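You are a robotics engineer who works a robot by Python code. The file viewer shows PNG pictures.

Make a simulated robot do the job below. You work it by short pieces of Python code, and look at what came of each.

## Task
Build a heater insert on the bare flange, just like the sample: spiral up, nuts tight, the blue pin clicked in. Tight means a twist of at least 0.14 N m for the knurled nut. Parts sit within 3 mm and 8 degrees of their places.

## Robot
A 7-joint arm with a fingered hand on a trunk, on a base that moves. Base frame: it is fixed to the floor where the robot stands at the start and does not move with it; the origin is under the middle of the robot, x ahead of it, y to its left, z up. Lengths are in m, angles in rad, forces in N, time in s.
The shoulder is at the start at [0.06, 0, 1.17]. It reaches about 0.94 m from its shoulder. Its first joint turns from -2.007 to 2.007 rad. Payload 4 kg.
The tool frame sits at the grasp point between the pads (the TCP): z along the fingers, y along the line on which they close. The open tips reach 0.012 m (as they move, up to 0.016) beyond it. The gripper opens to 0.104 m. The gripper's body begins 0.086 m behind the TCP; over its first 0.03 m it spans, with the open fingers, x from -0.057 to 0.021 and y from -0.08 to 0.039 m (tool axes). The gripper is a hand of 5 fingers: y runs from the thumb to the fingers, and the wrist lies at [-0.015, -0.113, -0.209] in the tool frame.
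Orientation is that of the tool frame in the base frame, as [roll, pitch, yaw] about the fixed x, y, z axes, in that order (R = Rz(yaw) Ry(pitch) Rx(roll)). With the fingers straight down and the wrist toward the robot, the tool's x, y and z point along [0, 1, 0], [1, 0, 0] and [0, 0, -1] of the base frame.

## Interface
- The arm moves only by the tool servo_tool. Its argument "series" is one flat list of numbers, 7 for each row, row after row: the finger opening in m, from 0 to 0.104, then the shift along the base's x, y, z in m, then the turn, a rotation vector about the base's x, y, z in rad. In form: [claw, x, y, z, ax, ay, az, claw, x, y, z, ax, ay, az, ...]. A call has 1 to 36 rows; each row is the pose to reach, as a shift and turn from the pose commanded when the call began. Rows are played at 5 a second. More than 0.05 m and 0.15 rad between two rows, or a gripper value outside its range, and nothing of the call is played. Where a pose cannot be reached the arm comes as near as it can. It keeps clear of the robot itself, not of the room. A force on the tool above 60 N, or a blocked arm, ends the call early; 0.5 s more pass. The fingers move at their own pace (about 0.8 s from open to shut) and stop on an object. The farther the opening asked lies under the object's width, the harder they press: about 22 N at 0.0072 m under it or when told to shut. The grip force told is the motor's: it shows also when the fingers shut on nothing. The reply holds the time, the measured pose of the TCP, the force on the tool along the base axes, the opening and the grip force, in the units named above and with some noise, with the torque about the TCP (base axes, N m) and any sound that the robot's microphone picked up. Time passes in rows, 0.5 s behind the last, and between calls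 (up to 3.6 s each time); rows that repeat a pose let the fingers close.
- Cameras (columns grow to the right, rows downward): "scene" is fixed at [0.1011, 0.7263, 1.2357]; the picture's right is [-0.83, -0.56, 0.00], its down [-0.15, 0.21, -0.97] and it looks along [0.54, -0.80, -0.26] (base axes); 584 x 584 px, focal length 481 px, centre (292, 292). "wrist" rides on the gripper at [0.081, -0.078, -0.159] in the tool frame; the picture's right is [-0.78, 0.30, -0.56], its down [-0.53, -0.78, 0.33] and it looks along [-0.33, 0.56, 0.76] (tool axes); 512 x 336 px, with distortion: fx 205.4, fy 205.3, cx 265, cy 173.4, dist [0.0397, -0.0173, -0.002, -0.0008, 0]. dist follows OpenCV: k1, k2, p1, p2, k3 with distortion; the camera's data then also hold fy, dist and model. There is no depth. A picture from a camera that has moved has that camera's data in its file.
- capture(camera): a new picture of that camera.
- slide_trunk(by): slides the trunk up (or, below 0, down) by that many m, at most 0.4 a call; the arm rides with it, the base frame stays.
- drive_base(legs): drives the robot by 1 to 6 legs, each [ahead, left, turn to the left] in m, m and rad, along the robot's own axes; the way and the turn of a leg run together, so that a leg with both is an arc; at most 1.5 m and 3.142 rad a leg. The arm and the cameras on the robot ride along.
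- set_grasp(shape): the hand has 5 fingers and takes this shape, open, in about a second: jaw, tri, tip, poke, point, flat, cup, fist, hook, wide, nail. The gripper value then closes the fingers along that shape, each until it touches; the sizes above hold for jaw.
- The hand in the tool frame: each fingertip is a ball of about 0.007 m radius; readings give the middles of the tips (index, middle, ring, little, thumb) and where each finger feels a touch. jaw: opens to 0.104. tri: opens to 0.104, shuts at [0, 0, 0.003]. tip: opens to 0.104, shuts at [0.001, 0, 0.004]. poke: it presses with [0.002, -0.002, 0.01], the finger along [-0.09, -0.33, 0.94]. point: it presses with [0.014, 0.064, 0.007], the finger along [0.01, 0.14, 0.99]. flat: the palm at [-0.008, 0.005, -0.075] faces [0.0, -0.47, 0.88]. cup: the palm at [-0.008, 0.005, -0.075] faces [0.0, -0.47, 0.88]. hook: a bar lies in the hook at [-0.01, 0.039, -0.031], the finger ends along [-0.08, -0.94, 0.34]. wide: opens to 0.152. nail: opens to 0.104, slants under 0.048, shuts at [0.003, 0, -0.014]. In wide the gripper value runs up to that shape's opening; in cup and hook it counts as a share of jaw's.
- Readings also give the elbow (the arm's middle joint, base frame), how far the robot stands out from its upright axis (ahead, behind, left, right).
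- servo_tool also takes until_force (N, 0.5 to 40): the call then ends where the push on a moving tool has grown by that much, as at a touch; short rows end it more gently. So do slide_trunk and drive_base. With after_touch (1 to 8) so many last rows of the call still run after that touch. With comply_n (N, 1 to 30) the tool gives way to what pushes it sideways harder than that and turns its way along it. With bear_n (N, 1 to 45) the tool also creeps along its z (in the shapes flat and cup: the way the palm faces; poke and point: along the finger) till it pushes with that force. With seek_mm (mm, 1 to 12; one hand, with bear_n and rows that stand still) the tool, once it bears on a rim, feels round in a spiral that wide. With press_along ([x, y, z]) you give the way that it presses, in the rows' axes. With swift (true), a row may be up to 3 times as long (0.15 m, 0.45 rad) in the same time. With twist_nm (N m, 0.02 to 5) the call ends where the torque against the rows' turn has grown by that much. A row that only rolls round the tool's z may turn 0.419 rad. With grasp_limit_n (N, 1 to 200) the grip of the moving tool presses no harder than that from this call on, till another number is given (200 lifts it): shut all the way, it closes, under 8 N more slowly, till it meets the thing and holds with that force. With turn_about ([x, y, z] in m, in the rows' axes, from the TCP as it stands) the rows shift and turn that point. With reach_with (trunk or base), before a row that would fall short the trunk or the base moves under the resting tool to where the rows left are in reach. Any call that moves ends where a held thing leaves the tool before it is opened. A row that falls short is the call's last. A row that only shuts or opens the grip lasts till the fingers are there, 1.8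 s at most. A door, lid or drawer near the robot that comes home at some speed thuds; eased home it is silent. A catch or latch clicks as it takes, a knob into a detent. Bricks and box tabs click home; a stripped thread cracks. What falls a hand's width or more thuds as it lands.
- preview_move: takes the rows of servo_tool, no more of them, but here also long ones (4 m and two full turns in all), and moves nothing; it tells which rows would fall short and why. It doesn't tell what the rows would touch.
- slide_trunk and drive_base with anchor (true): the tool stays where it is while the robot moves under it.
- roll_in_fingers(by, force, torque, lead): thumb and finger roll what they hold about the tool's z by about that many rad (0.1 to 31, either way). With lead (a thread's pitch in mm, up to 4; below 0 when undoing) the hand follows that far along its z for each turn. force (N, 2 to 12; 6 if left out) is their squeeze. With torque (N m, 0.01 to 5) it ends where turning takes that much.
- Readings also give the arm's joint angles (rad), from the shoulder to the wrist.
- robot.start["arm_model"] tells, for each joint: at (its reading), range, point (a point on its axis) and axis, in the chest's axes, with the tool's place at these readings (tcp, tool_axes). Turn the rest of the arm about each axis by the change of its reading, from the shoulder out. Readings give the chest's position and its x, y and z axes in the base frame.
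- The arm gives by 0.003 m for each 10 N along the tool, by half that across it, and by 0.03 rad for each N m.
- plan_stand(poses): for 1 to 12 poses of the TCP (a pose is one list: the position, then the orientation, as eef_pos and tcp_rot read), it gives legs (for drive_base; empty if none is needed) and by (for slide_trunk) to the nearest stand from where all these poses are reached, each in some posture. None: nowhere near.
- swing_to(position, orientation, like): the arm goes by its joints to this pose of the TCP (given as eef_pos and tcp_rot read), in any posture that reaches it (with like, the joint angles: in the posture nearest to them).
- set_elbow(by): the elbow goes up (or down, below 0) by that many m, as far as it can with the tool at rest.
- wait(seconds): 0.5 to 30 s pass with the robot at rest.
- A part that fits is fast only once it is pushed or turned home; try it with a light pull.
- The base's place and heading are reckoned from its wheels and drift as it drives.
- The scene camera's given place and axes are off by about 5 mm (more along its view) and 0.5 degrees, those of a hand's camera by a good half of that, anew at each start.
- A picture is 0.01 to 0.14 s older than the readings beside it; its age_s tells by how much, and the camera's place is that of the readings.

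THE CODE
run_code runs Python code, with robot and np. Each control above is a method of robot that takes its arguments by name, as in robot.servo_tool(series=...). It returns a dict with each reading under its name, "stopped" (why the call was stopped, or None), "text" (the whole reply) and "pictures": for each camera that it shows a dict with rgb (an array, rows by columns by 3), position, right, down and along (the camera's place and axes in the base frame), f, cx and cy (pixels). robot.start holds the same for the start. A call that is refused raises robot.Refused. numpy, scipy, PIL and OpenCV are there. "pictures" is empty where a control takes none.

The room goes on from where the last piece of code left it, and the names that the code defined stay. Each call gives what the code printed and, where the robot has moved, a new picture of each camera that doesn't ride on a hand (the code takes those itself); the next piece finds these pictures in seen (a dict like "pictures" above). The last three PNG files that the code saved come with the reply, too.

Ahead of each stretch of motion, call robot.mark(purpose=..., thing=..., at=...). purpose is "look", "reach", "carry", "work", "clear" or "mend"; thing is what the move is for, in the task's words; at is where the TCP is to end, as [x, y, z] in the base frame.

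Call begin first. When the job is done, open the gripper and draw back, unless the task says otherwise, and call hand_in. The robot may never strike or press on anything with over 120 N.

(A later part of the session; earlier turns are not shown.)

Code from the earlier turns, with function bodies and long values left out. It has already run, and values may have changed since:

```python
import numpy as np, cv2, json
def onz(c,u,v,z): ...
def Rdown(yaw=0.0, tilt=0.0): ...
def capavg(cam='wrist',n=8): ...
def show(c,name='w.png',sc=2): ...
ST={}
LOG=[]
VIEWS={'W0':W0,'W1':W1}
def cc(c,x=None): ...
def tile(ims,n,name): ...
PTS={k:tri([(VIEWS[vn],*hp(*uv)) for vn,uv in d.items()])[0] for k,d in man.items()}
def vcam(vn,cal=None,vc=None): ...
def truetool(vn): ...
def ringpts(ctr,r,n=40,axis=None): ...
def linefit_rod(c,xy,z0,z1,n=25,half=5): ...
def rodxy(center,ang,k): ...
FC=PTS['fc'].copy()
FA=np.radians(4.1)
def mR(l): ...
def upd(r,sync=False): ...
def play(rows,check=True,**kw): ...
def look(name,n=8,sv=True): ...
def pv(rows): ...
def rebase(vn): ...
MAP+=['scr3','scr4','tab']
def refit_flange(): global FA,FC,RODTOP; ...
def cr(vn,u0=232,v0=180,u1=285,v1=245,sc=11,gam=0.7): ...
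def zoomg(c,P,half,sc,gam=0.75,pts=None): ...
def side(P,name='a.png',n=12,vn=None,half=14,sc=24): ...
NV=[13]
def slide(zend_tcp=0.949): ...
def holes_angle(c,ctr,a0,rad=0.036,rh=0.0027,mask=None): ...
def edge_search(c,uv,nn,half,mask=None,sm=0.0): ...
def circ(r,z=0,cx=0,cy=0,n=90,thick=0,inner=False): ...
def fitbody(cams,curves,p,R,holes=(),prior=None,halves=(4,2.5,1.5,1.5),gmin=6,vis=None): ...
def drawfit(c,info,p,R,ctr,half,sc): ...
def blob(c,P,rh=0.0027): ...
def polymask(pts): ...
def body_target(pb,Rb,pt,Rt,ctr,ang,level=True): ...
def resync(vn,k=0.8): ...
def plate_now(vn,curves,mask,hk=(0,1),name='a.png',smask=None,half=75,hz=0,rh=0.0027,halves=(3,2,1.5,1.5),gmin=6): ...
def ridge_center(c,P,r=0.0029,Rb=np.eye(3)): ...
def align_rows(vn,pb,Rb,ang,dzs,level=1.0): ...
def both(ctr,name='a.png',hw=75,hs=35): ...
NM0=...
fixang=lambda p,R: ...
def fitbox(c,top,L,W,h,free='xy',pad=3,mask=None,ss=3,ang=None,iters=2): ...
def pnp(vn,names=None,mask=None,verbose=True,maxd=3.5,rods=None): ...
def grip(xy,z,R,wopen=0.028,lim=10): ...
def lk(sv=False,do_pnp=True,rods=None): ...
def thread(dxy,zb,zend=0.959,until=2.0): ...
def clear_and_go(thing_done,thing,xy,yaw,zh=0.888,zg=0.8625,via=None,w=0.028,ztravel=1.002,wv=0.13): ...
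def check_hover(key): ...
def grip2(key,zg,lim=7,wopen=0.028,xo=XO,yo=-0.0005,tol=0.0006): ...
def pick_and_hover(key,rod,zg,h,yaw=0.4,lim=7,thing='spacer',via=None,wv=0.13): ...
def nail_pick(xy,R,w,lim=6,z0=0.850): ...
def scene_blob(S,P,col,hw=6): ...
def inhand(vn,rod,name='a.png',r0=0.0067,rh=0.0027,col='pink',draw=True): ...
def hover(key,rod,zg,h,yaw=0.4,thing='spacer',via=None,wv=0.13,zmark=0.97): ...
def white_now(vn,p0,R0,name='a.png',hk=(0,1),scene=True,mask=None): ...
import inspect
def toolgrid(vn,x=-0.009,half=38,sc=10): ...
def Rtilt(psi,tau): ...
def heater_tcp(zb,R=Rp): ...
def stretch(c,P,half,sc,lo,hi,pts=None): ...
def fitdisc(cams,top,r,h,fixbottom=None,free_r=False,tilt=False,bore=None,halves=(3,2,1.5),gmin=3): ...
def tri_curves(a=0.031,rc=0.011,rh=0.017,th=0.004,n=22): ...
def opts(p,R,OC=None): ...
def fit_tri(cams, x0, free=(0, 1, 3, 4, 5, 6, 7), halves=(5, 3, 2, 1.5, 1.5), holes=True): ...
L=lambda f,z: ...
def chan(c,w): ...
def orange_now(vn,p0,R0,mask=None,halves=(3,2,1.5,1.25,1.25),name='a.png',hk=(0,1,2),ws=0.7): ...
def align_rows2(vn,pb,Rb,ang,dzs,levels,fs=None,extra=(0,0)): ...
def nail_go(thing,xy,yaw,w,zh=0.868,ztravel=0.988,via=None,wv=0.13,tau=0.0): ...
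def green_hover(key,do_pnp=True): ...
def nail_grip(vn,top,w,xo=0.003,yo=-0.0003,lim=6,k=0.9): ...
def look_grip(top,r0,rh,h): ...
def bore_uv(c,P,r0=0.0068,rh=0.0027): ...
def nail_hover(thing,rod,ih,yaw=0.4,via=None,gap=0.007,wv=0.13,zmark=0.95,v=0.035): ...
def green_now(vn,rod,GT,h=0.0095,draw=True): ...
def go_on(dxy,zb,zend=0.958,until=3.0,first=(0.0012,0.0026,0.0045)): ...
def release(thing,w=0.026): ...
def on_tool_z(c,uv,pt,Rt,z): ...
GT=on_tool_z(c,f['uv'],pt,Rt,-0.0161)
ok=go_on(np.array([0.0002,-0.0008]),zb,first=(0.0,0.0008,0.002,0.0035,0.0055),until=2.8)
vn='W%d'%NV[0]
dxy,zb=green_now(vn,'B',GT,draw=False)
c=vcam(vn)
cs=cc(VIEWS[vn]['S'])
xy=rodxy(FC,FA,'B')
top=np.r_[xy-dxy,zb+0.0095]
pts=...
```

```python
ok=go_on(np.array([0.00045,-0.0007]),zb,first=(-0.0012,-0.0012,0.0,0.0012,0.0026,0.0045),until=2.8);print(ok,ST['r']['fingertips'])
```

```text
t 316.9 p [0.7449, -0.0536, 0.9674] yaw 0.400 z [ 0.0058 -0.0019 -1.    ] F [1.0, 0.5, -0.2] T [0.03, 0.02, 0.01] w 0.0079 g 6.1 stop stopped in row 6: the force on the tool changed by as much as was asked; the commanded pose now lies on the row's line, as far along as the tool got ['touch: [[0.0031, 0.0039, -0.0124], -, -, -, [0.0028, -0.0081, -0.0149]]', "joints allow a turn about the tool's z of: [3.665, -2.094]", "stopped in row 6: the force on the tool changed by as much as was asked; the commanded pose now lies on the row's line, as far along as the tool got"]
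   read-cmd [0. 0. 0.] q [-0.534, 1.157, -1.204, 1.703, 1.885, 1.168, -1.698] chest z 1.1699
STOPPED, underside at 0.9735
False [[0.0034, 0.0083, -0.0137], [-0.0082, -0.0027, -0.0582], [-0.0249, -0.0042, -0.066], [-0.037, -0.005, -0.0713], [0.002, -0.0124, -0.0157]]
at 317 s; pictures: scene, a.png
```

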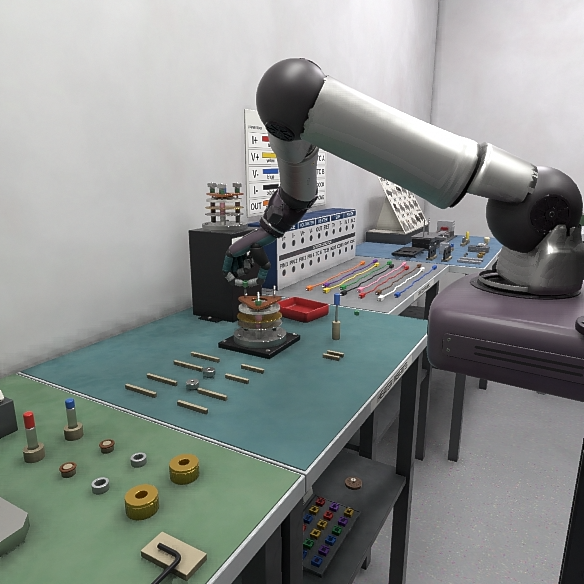

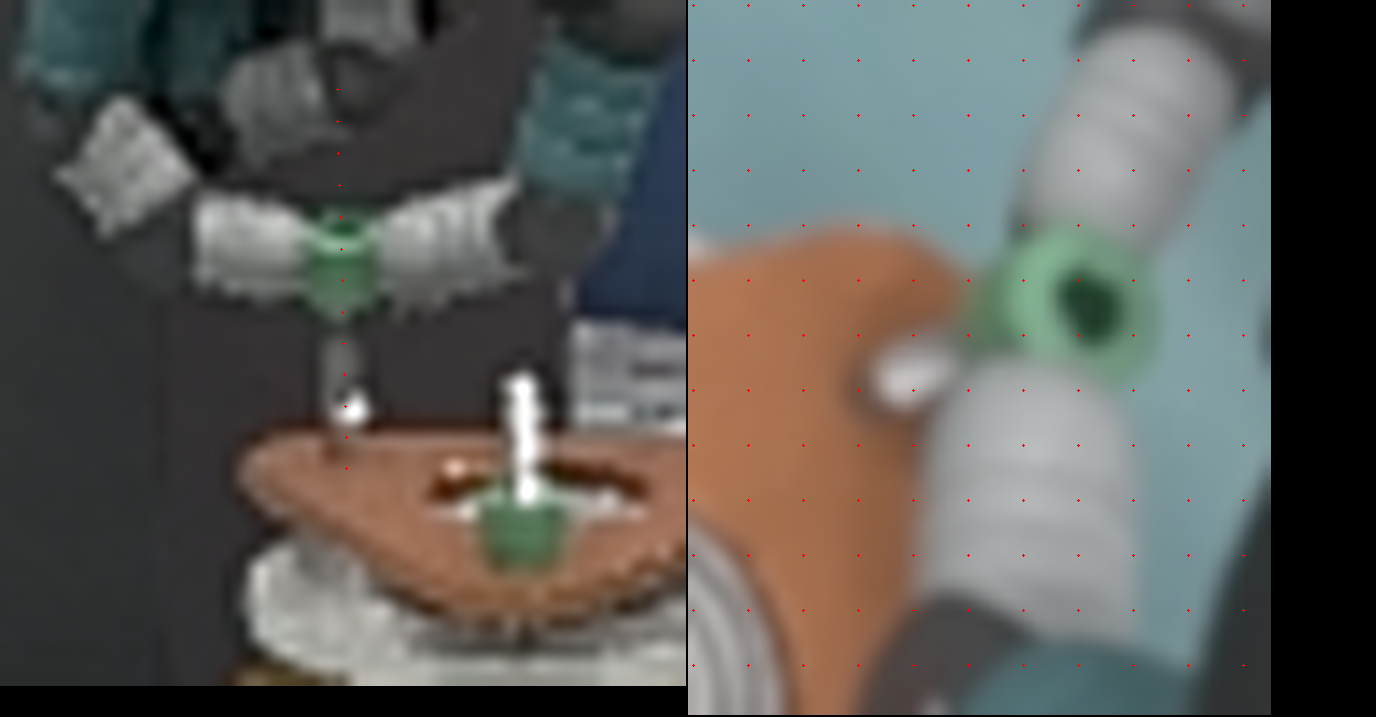

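```python
vn='W%d'%NV[0];pnp(vn,mask=NM0);VIEWS[vn]['S']=capavg('scene',24)
c=vcam(vn);cs=cc(VIEWS[vn]['S']);pt,Rt=truetool(vn);xy=rodxy(FC,FA,'B')
f=bore_uv(c,pt+Rt@GT);print(f['uv'],on_tool_z(c,f['uv'],pt,Rt,-0.017)*1e3,'rod in tool',Rt.T@(np.r_[xy,0.975]-pt)*1e3)
def cylpts(top,ax,r,h,rh,n=24):
    e1=np.cross(ax,[0,1,0]);e1/=np.linalg.norm(e1);e2=np.cross(ax,e1);a=np.linspace(0,2*np.pi,n,endpoint=False);C=np.outer(np.cos(a),e1)+np.outer(np.sin(a),e2)
    return np.vstack([top+r*C,top+rh*C[::2],top-h*ax+r*C])
ims=[]
for t in (0,10,20):
    ax=Rt@[np.sin(np.radians(t)),0,-np.cos(np.radians(t))];top=pt+Rt@on_tool_z(c,f['uv'],pt,Rt,-0.017)
    ims.append(stretch(c,top-[0,0,0.005],14,18,30,220,pts=cylpts(top,ax,0.0065,0.0095,0.0027)))
for v_ in ('W99','W101'):
    c_=vcam(v_);p1,R1=truetool(v_);f_=bore_uv(c_,p1+R1@GT);top_=p1+R1@on_tool_z(c_,f_['uv'],p1,R1,-0.0165);ims.append(stretch(c_,top_-[0,0,0.005],14,18,30,220,pts=cylpts(top_,-R1[:,2],0.0065,0.0095,0.0027)))
ims.append(stretch(cs,top-[0,0,0.008],9,27,20,200,pts=np.vstack([cylpts(top,ax,0.0065,0.0095,0.0027)[::2],np.c_[np.tile(xy,(11,1)),np.linspace(.947,.977,11)]])))
tile(ims,3,'a.png')
```

```text
W102 n 6 med 0.09 bad ['nut1'] rods [] true [ 0.7444 -0.0535  0.967 ] -read [-0.5  0.1 -0.4] -cmd [-0.6  1.2 -0.4] [-2.9 -4.5 -0.2]
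[268.0924 207.4632] [  2.3777  -0.9946 -17.    ] rod in tool [ 2.1249 -0.5055 -8.0291]
at 317 s; pictures: a.png
```

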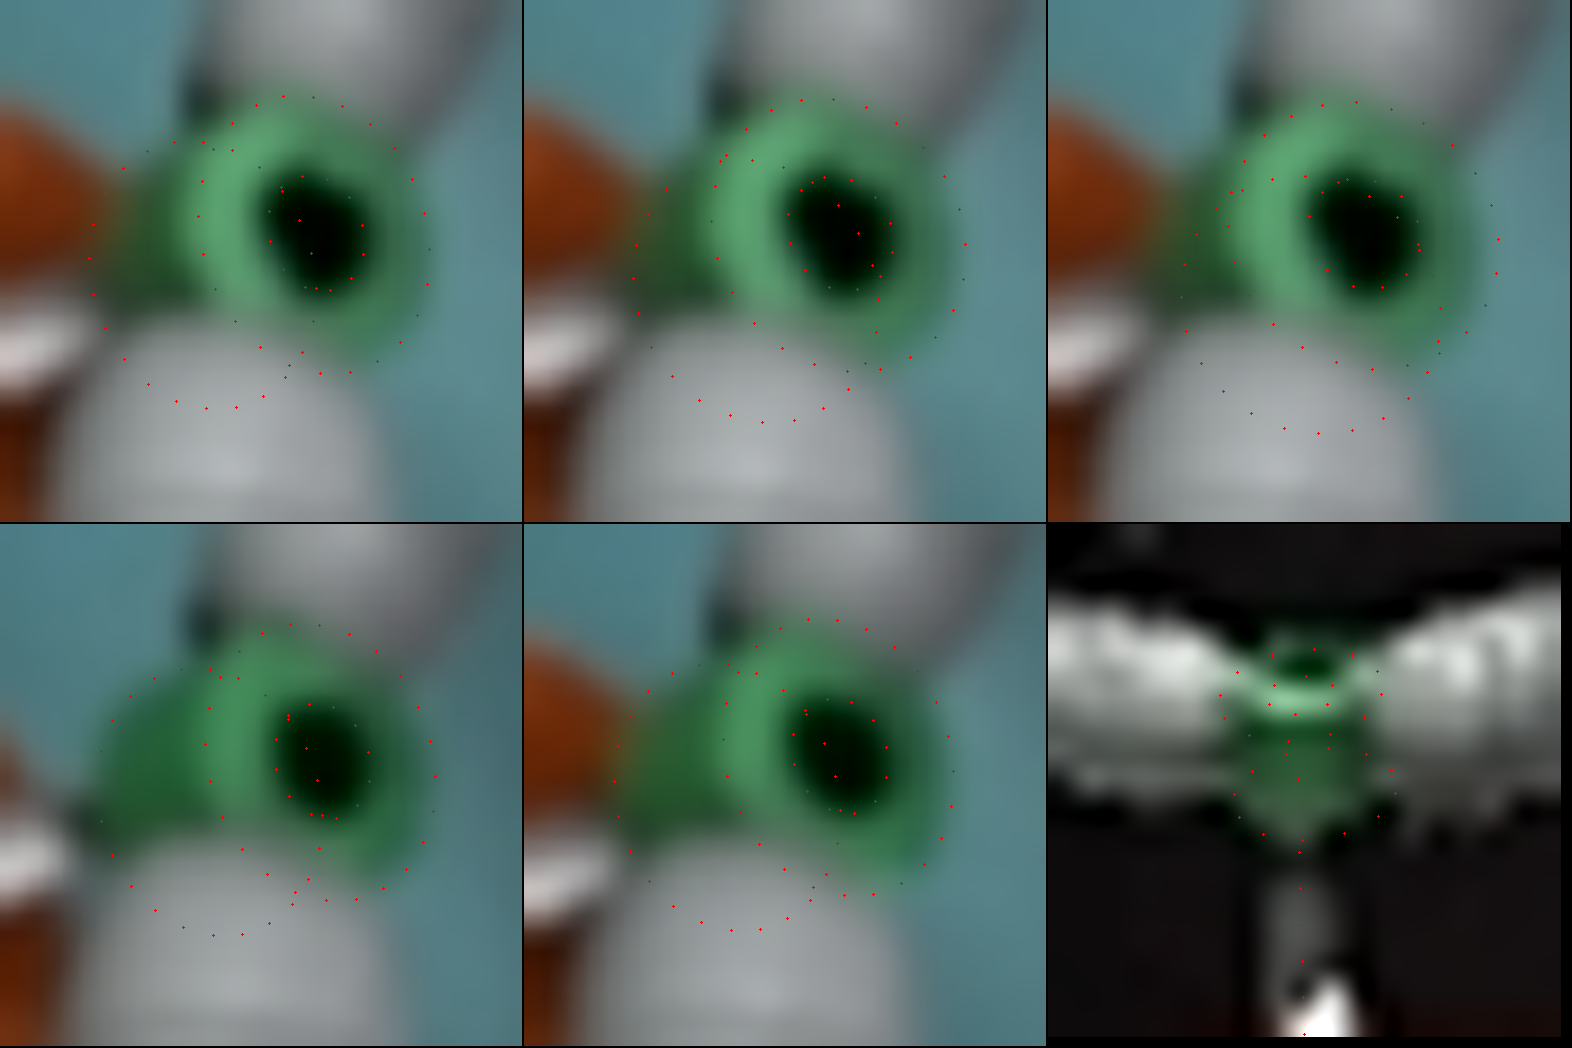

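```python
def tool_rows(steps):
    p=ST['p'].copy();R=ST['R'];return [(p+1e-3*(R[:,0]*a+R[:,1]*b)+[0,0,1e-3*z],R,0.0) for a,b,z in steps]
def run_steps(steps,until=2.8):
    rows=tool_rows(steps);z0=ST['p'][2];r=play(rows,until_force=until)
    if r['stopped']:
        k=int(np.argmin([abs(q[0][2]-ST['mp'][2]+0.0007) for q in rows]));ST['p']=np.r_[rows[k][0][:2],ST['mp'][2]];print('STOPPED after %.1f mm'%((z0-ST['mp'][2])*1e3))
    vn=lk(do_pnp=False);side(np.r_[ST['p'][:2],ST['p'][2]],vn=vn,half=24,sc=14);print(r['fingertips']);return not r['stopped']
ok=run_steps([(0,0.6,0.8),(0,0.75,0.5),(-0.2,0.75,-0.8),(-0.5,0.75,-2.0),(-0.8,0.75,-3.5),(-1.0,0.75,-5.5),(-1.0,0.75,-8.5),(-1.0,0.75,-12),(-1.0,0.75,-16)])
```

```text
t 319.1 p [0.7447, -0.0546, 0.9523] yaw 0.400 z [ 0.005  -0.0001 -1.    ] F [0.3, -0.8, 0.1] T [0.0, -0.02, 0.0] w 0.0075 g 6.1 stop None ['touch: [[0.0029, 0.0046, -0.013], -, -, -, [0.0033, -0.0073, -0.0153]]', "joints allow a turn about the tool's z of: [3.665, -2.094]"]
   read-cmd [-1.4  0.7  0.9] q [-0.52, 1.178, -1.175, 1.702, 1.913, 1.154, -1.724] chest z 1.1699
[[0.0031, 0.0097, -0.0146], [-0.0082, -0.0027, -0.0582], [-0.0249, -0.0042, -0.066], [-0.037, -0.005, -0.0713], [0.0036, -0.0131, -0.015]]
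at 319 s; pictures: scene, a.png
```

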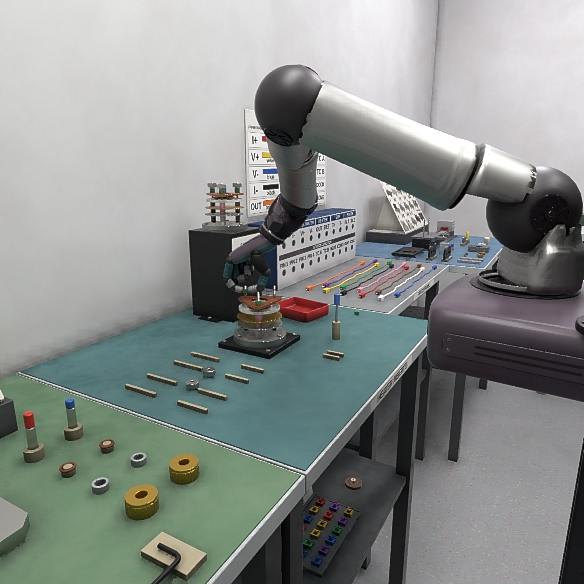

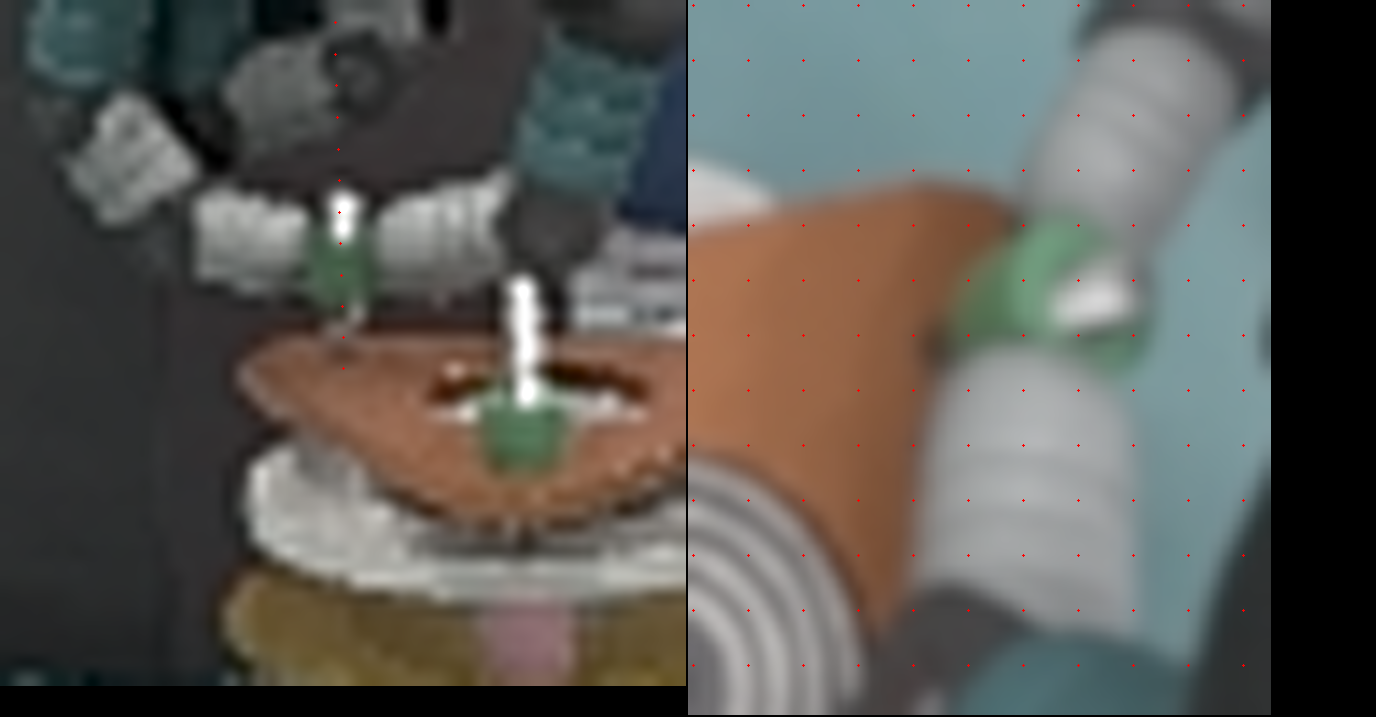

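```python
vn='W%d'%NV[0];pnp(vn,mask=NM0);pt,Rt=truetool(vn);xy=rodxy(FC,FA,'B');print('rod in tool',Rt.T@(np.r_[xy,pt[2]+0.016]-pt)*1e3)
release('green spacer',0.024)
rows=nail_go('green spacer',PTS['green2'],0.15,0.024,via=[(np.r_[0.675,-0.24,0.985],Rdown(0.22),0.024)])
for r_ in rows: print(r_[0].round(4),round(r_[2],3))
r=play(rows);print(r['fingertips'])
vn,top=green_hover('green2')
S=capavg('scene',16);cs=cc(S)
g=np.r_[xy,0.958];pts=np.vstack([ringpts(g,0.0068),ringpts(g-[0,0,0.0095],0.0068)])
tile([zoomg(cs,np.r_[FC[:2],0.95],26,15,pts=pts[::2])],1,'b.png')
show(VIEWS[vn],'w.png')
```

```text
W103 n 6 med 0.14 bad ['nut1'] rods [] true [ 0.7448 -0.0543  0.9519] -read [ 0.1  0.3 -0.4] -cmd [-1.3  0.9  0.5] [-2.6 -3.8  0. ]
rod in tool [  3.0749  -0.547  -16.0134]
t 320.7 p [0.7456, -0.0557, 0.9551] yaw 0.400 z [ 0.0058 -0.0019 -1.    ] F [-0.1, -1.0, 0.3] T [0.03, -0.02, 0.01] w 0.0255 g 0.1 stop None ["joints allow a turn about the tool's z of: [3.665, -2.094]"]
   read-cmd [-0.5 -0.4  0.7] q [-0.518, 1.175, -1.178, 1.698, 1.906, 1.155, -1.721] chest z 1.1699
[ 0.7461 -0.0553  0.9621] 0.024
[ 0.7455 -0.0567  0.9806] 0.024
[ 0.7383 -0.0756  0.9905] 0.024
[ 0.7245 -0.1114  0.9899] 0.024
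[ 0.7103 -0.1483  0.9885] 0.024
[ 0.6961 -0.1853  0.9871] 0.024
[ 0.6819 -0.222   0.9848] 0.024
[ 0.6688 -0.2557  0.9729] 0.024
[ 0.6567 -0.2865  0.9515] 0.024
[ 0.6446 -0.3172  0.9294] 0.024
[ 0.6332 -0.3462  0.9075] 0.024
[ 0.6277 -0.3602  0.8867] 0.024
[ 0.6275 -0.3608  0.8716] 0.024
[ 0.6275 -0.3608  0.868 ] 0.024
t 324.5 p [0.6264, -0.3608, 0.868] yaw 0.156 z [ 0.0039  0.0047 -1.    ] F [0.0, -1.3, 0.0] T [-0.03, 0.0, -0.01] w 0.0255 g 0.0 stop None ["joints allow a turn about the tool's z of: [1.222, -1.745]"]
   read-cmd [-1.1  0.   0. ] q [0.229, 1.393, -1.094, 1.496, 1.99, 1.337, -2.011] chest z 1.1691
[[0.0023, 0.0198, -0.0144], [-0.0078, -0.0047, -0.0476], [-0.025, -0.0065, -0.0545], [-0.0369, -0.0078, -0.0617], [0.0028, -0.0199, -0.015]]
few features 0
[ 0.6273 -0.3593  0.8595] [ 0.6265 -0.359   0.8595] rms 5.1 free [0.6272, -0.3592, 0.0067, 0.0088, 0.0028] tool [1.5 1.  8.9]
at 324 s; pictures: scene, a.png, b.png, w.png
```

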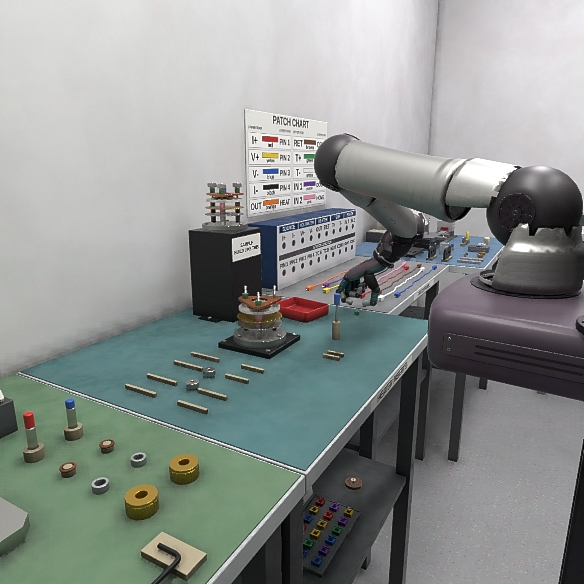

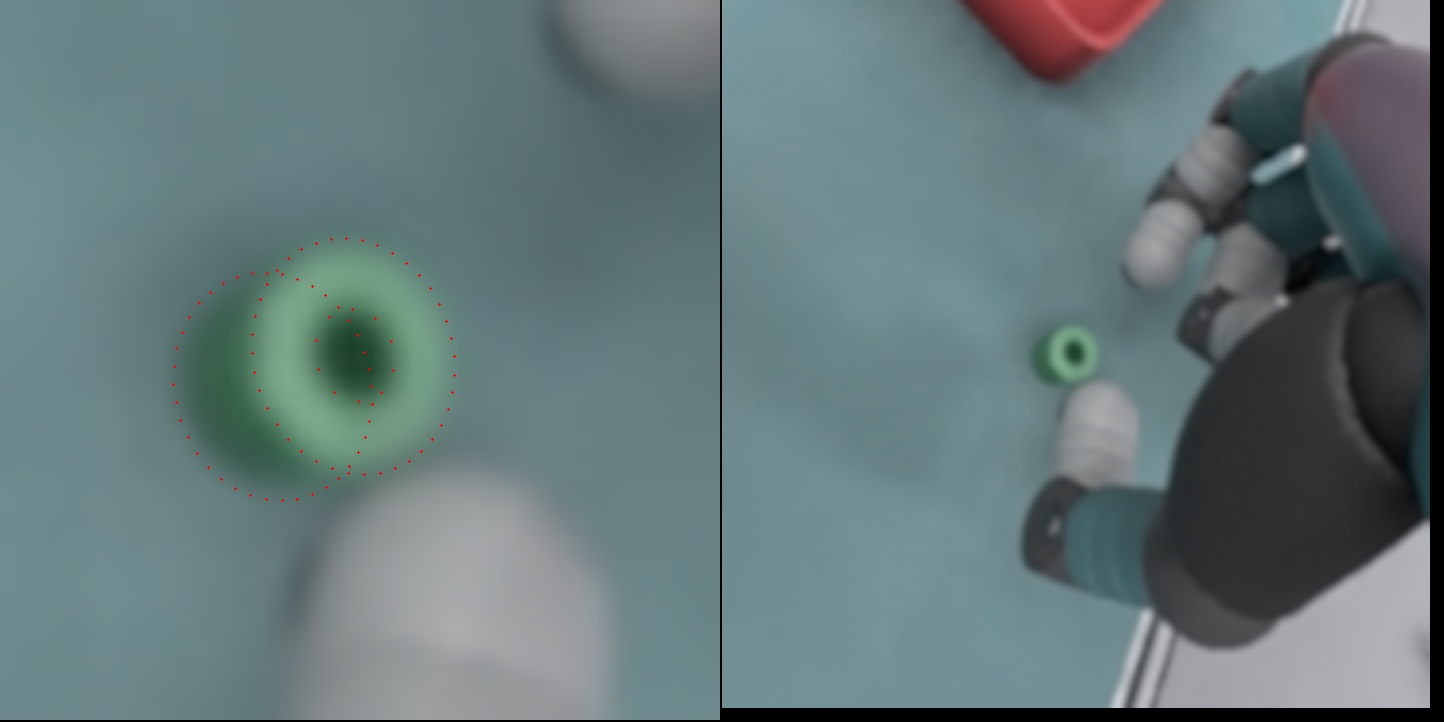

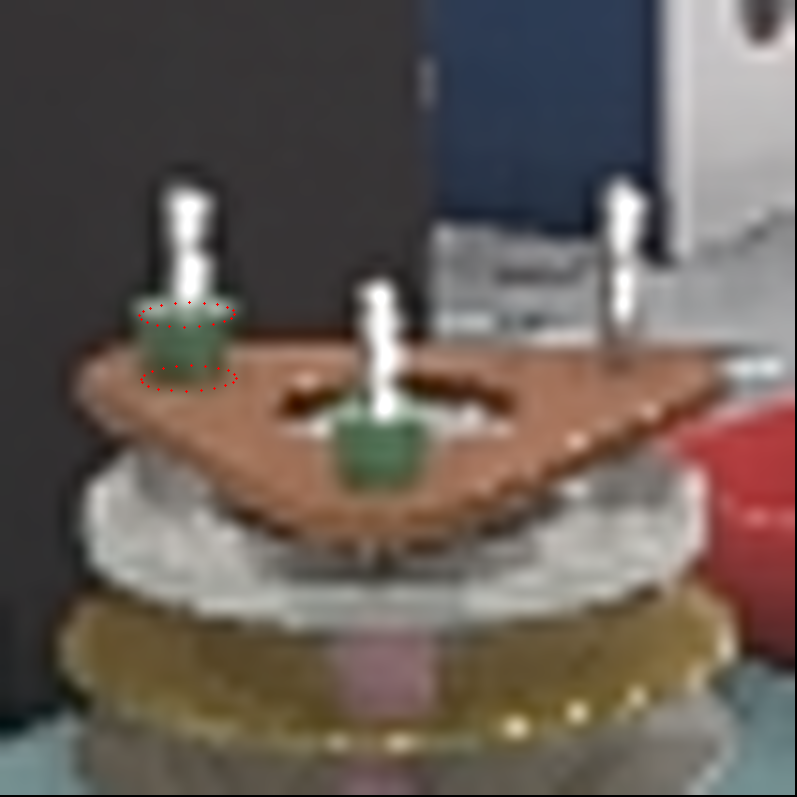

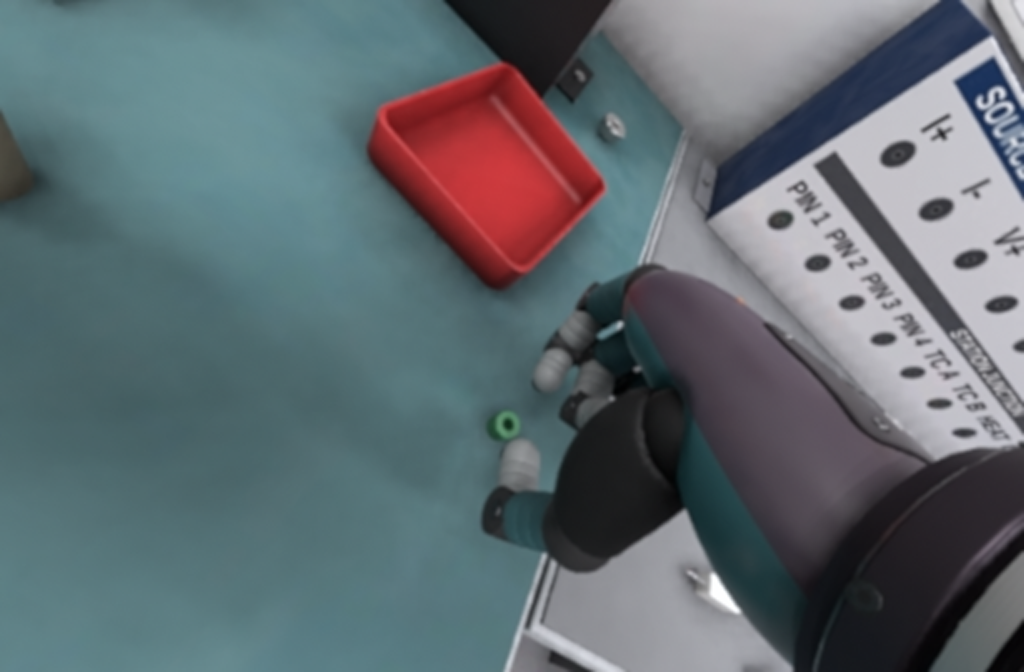

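```python
c=vcam(vn);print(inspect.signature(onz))
for uv in [(252,137),(303,93),(253,33),(190,54)]: print(uv,onz(c,*uv,0.88))
print('base corner',onz(c,250,144,0.85),'nut3',onz(c,307,63,0.862))
print('blue box corner',onz(c,353,110,0.85),'black box corner',onz(c,271,48,0.85))
pt,Rt=truetool(vn);print('index PIP at grip',pt+Rt@[0.006,0.054,-0.035]-[0,0,0.024])
VGREEN2=vn
```

```text
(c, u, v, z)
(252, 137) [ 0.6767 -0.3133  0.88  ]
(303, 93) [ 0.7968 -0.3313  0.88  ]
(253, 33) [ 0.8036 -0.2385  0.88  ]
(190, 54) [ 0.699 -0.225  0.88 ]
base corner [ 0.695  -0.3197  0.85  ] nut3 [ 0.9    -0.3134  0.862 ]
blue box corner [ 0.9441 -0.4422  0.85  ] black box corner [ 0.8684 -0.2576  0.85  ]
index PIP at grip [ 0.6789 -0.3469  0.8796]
at 324 s; pictures: none, as the robot has not moved
```

```python
r=nail_grip(vn,top,0.024,xo=0.0024,yo=-0.0004)
MAP.remove('green2')
vn=look_grip(top,0.0068,0.0027,0.009)
c=vcam(vn);pt,Rt=truetool(vn);f=bore_uv(c,top);print(f['top'],Rt.T@(f['top']-pt)*1e3,f['uv'])
```

```text
correction [ 1.6 -0.6]
t 325.4 p [0.628, -0.3608, 0.8492] yaw 0.156 z [ 0.0039  0.0047 -1.    ] F [-0.3, 0.5, -0.1] T [-0.02, -0.02, -0.01] w 0.0255 g 0.1 stop None ["joints allow a turn about the tool's z of: [1.222, -1.92]"]
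   read-cmd [-0.3  0.6  0.2] q [0.243, 1.422, -1.065, 1.471, 2.011, 1.311, -2.026] chest z 1.1691
t 327.3 p [0.6283, -0.3607, 0.8443] yaw 0.156 z [ 0.0049  0.0048 -1.    ] F [0.5, 0.7, 2.7] T [-0.01, -0.03, 0.01] w 0.0249 g 0.0 stop stopped in row 7: the force on the tool changed by as much as was asked; the commanded pose now lies on the row's line, as far along as the tool got ['touch: [[0.0066, 0.0153, -0.0069], -, -, -, -]', "joints allow a turn about the tool's z of: [1.222, -1.92]", "stopped in row 7: the force on the tool changed by as much as was asked; the commanded pose now lies on the row's line, as far along as the tool got"]
   read-cmd [0. 0. 0.] q [0.243, 1.438, -1.066, 1.468, 2.026, 1.314, -2.028] chest z 1.1681
t 329.3 p [0.6282, -0.3608, 0.8438] yaw 0.156 z [ 0.0049  0.0048 -1.    ] F [0.3, -0.9, 3.7] T [0.03, -0.02, 0.01] w 0.0083 g 5.4 stop None ['mean force: [0.26, -0.27, 2.36]', 'touch: [[0.0039, 0.0079, -0.0099], -, -, -, [0.0029, -0.0066, -0.0147]]', "joints allow a turn about the tool's z of: [1.222, -1.92]"]
   read-cmd [0. 0. 0.] q [0.243, 1.438, -1.065, 1.468, 2.026, 1.312, -2.028] chest z 1.1681
[[0.0047, 0.0098, -0.0138], [-0.0088, -0.0028, -0.0553], [-0.0253, -0.0072, -0.0635], [-0.0373, -0.0062, -0.068], [0.0031, -0.0125, -0.0156]]
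[ 0.6269 -0.3595  0.8595] [  2.1876  -0.7269 -16.7453] [268.1875 207.3552]
at 329 s; pictures: scene, a.png
```

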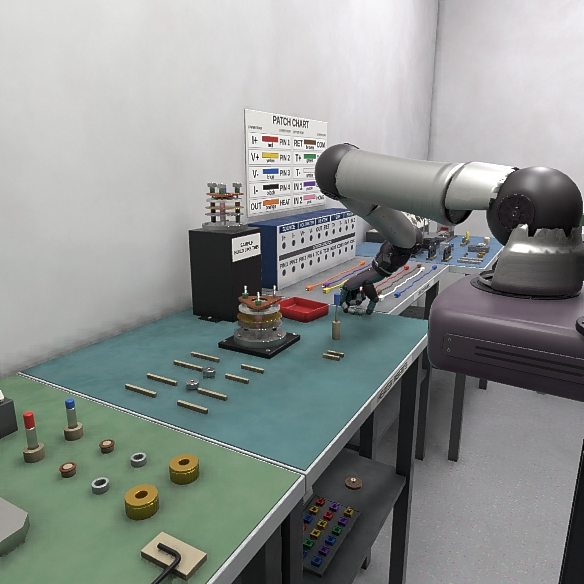

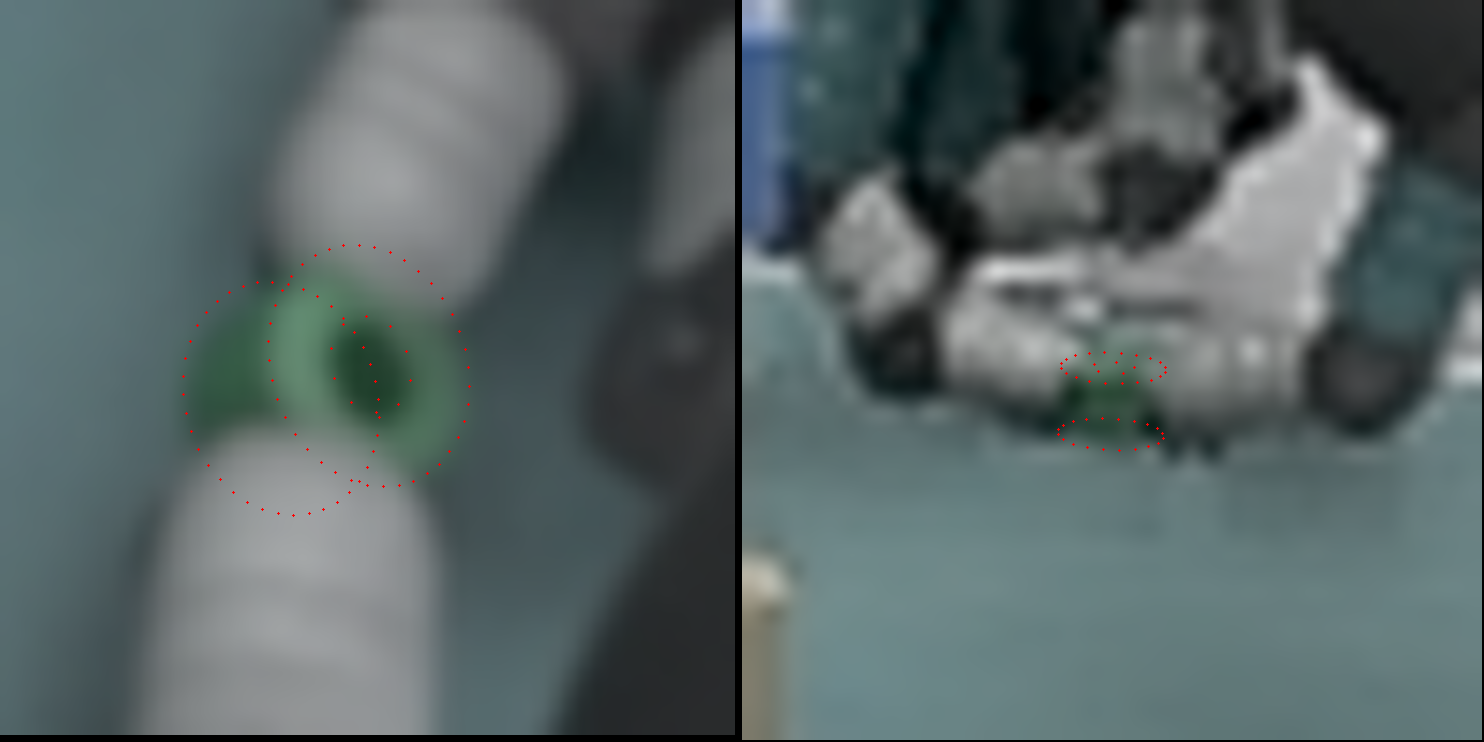

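```python
GT=on_tool_z(c,f['uv'],pt,Rt,-0.0172);print(GT*1e3)
IH=np.array([0.0027,-0.0007,-0.0072])
rows=nail_hover('green spacer','R',IH,via=[(np.r_[0.645,-0.29,0.945],Rdown(0.25),0.0),(np.r_[0.668,-0.205,0.988],Rdown(0.36),0.0)],gap=0.006)
for r_ in rows: print(r_[0].round(4),round(r_[2],3))
r=play(rows);print(r['fingertips'])
vn=lk(do_pnp=False);pnp(vn,mask=NM0);VIEWS[vn]['S']=capavg('scene',24)
dxy,zb=green_now(vn,'R',GT)
pt,Rt=truetool(vn);xy=rodxy(FC,FA,'R');print('rod in tool',Rt.T@(np.r_[xy,pt[2]+0.016]-pt)*1e3)
```

```text
[  2.4319  -0.9679 -17.2   ]
[ 0.6283 -0.3614  0.8443] 0.0
[ 0.6283 -0.3614  0.8518] 0.0
[ 0.6288 -0.3594  0.8662] 0.0
[ 0.632  -0.3458  0.8875] 0.0
[ 0.6372 -0.3233  0.9109] 0.0
[ 0.6427 -0.3002  0.9338] 0.0
[ 0.6493 -0.2743  0.9525] 0.0
[ 0.657  -0.2458  0.9674] 0.0
[ 0.6647 -0.2168  0.981 ] 0.0
[ 0.672  -0.1861  0.987 ] 0.0
[ 0.679  -0.1539  0.9865] 0.0
[ 0.6859 -0.1218  0.9854] 0.0
[ 0.691  -0.0987  0.9819] 0.0
[ 0.6929 -0.0904  0.9771] 0.0
[ 0.6932 -0.089   0.9758] 0.0
t 333.4 p [0.6932, -0.0889, 0.9747] yaw 0.406 z [ 0.0059  0.0004 -1.    ] F [-0.3, -0.1, 0.8] T [-0.02, 0.0, 0.0] w 0.0078 g 6.3 stop None ['touch: [[0.0031, 0.0049, -0.0132], -, -, -, [0.0021, -0.0064, -0.015]]', "joints allow a turn about the tool's z of: [4.014, -2.967]"]
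   read-cmd [-0.   0.1 -1.1] q [-0.494, 1.098, -1.232, 1.843, 1.862, 1.25, -1.845] chest z 1.1677
[[0.0047, 0.0098, -0.0138], [-0.008, -0.0026, -0.0585], [-0.025, -0.0055, -0.0649], [-0.0371, -0.0051, -0.0715], [0.0031, -0.0125, -0.0156]]
W106 n 9 med 0.07 bad ['scr3'] rods [] true [ 0.6936 -0.088   0.9758] -read [0.4 0.9 1.1] -cmd [ 0.3  1.  -0. ] [ 0.5 -5.   3.3]
W106 in hand [  1.8  -0.6 -16.6] res [-1.   0.6 -0.8] to rod [-0.7 -0.2] underside 0.9829 uv [268.47 207.53]
rod in tool [  1.9104  -1.3182 -16.0095]
at 333 s; pictures: scene, a.png
```

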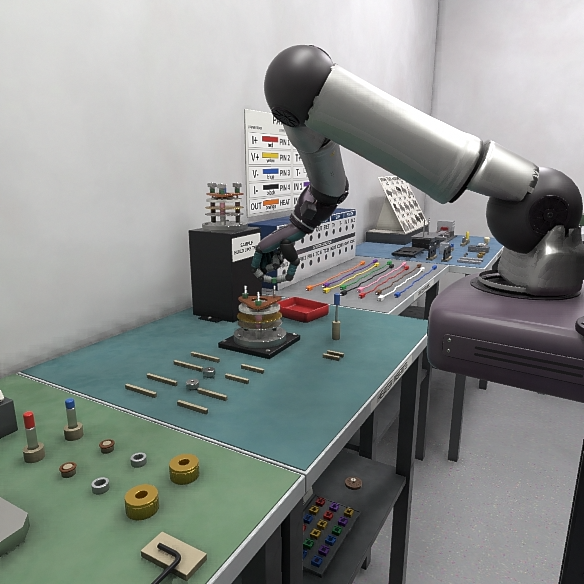

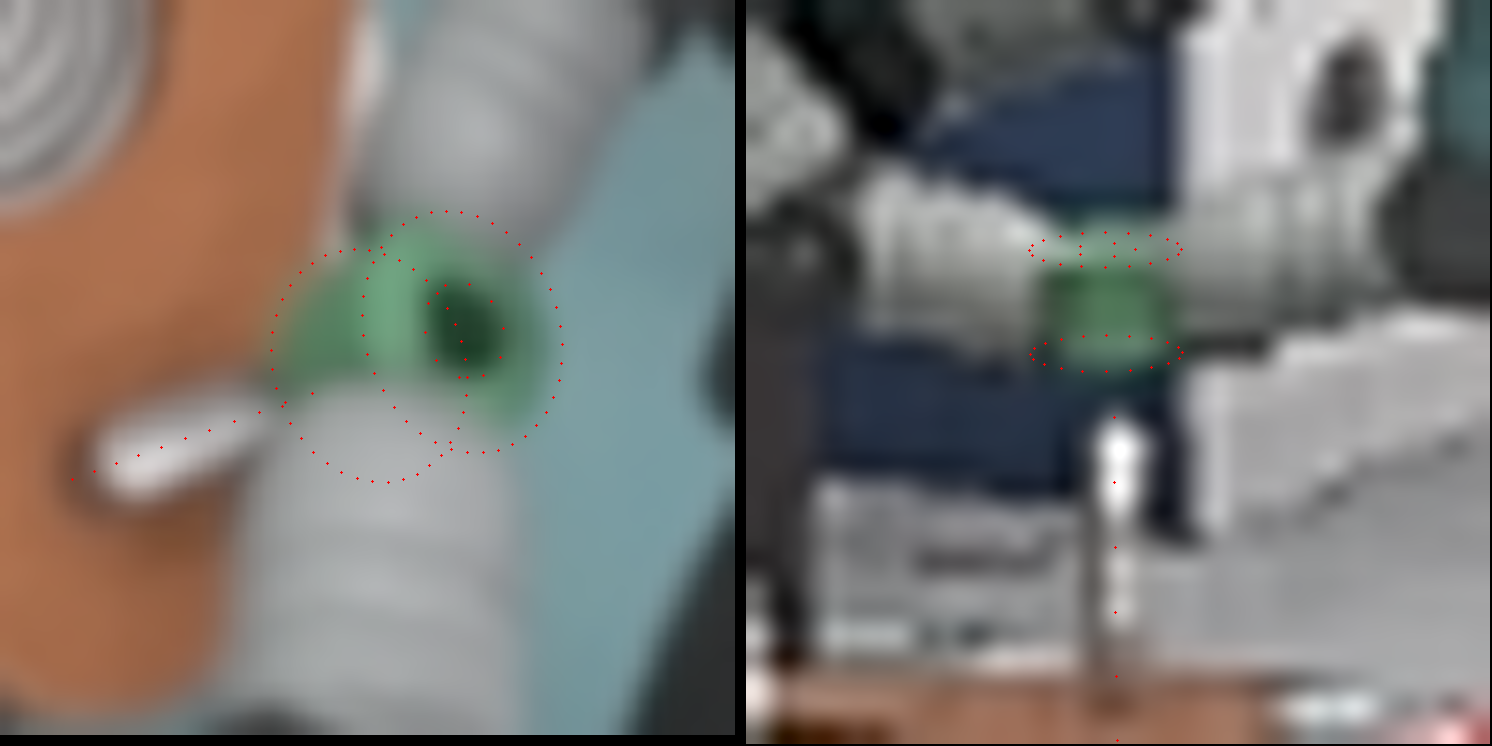

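```python
def rod_in_tool(vn,rod,z=0.016):
    pt,Rt=truetool(vn);e=Rt.T@(np.r_[rodxy(FC,FA,rod),pt[2]+z]-pt)*1e3;print('rod in tool',e.round(2));return e
rows=tool_rows([(-0.6,-0.45,-2.5),(-0.6,-0.45,-5),(-0.6,-0.45,-5.5)]);r=play(rows)
vn=lk(do_pnp=False);pnp(vn,mask=NM0);VIEWS[vn]['S']=capavg('scene',24)
dxy,zb=green_now(vn,'R',GT);e=rod_in_tool(vn,'R')
```

```text
t 334.3 p [0.6929, -0.0891, 0.97] yaw 0.406 z [ 0.0059  0.0004 -1.    ] F [-0.2, 0.4, 0.5] T [-0.04, -0.01, 0.01] w 0.0078 g 5.7 stop None ['touch: [[0.0029, 0.0042, -0.0132], -, -, -, [0.0014, -0.0081, -0.0155]]', "joints allow a turn about the tool's z of: [4.014, -2.967]"]
   read-cmd [-0.1  0.6 -0.3] q [-0.485, 1.107, -1.22, 1.841, 1.873, 1.244, -1.855] chest z 1.1677
W107 n 9 med 0.11 bad [] rods [] true [ 0.6933 -0.0892  0.9702] -read [ 0.4 -0.1  0.2] -cmd [ 0.3  0.5 -0.1] [ 1.  -5.1  3.4]
W107 in hand [  1.8  -0.6 -16.5] res [-0.4  1.1 -0.8] to rod [-0.4  1.1] underside 0.9773 uv [268.46 207.52]
rod in tool [  2.95  -0.61 -16.01]
at 334 s; pictures: scene, a.png
```

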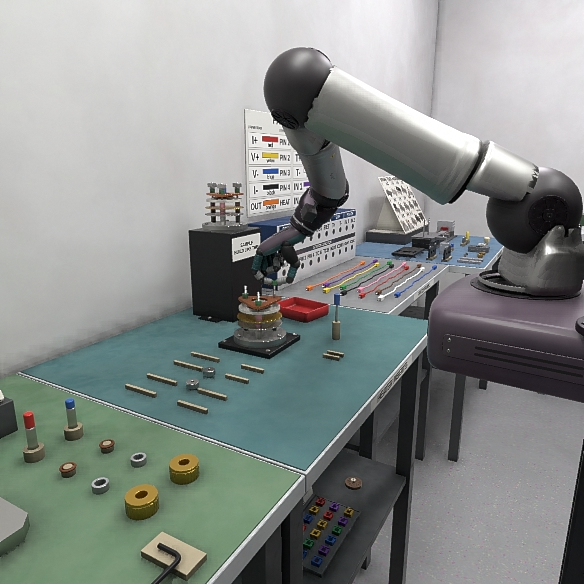

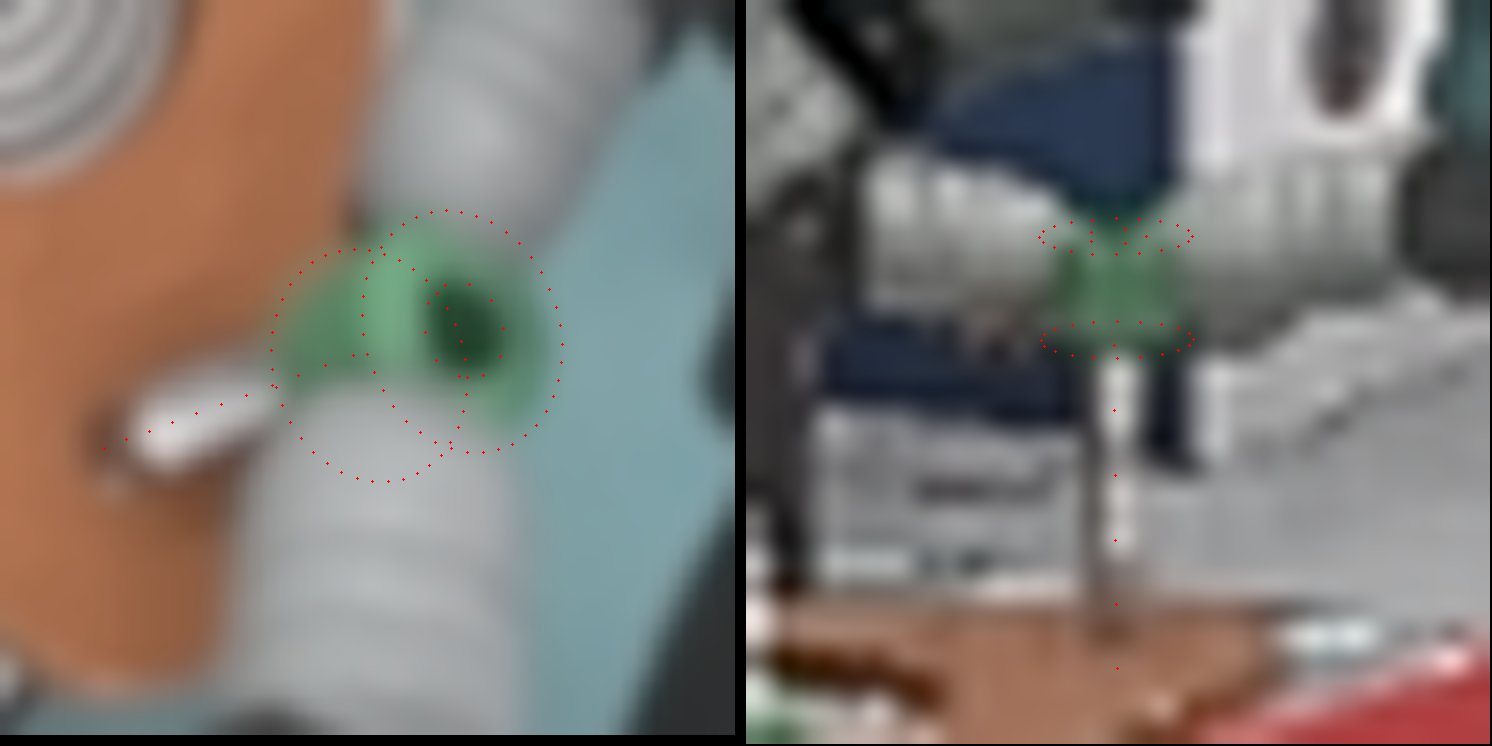

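```python
ok=run_steps([(0,0,-1.5),(0,0,-3),(0,0,-4.5),(0,0,-7),(0,0,-11),(0,0,-15),(0,0,-19)])
vn='W%d'%NV[0];pnp(vn,mask=NM0);e=rod_in_tool(vn,'R')
```

```text
t 335.6 p [0.6942, -0.0895, 0.9675] yaw 0.406 z [ 0.0059  0.0004 -1.    ] F [0.2, 0.6, -0.7] T [0.0, 0.02, -0.02] w 0.0076 g 6.5 stop stopped in row 4: the force on the tool changed by as much as was asked; the commanded pose now lies on the row's line, as far along as the tool got ['touch: [[0.0032, 0.0039, -0.0134], -, -, -, [0.0028, -0.0081, -0.0152]]', "joints allow a turn about the tool's z of: [4.014, -2.967]", "stopped in row 4: the force on the tool changed by as much as was asked; the commanded pose now lies on the row's line, as far along as the tool got"]
   read-cmd [0. 0. 0.] q [-0.482, 1.107, -1.213, 1.841, 1.874, 1.241, -1.861] chest z 1.1677
STOPPED after 2.8 mm
[[0.0043, 0.0089, -0.0146], [-0.008, -0.0026, -0.0585], [-0.0256, -0.0041, -0.0649], [-0.0371, -0.0051, -0.0715], [0.0022, -0.0126, -0.0158]]
W108 n 9 med 0.05 bad [] rods [] true [ 0.6938 -0.0895  0.968 ] -read [-0.4  0.   0.5] -cmd [0.8 0.2 0.5] [ 1.9 -3.5  3.9]
rod in tool [  3.39  -0.97 -16.  ]
at 336 s; pictures: scene, a.png
```

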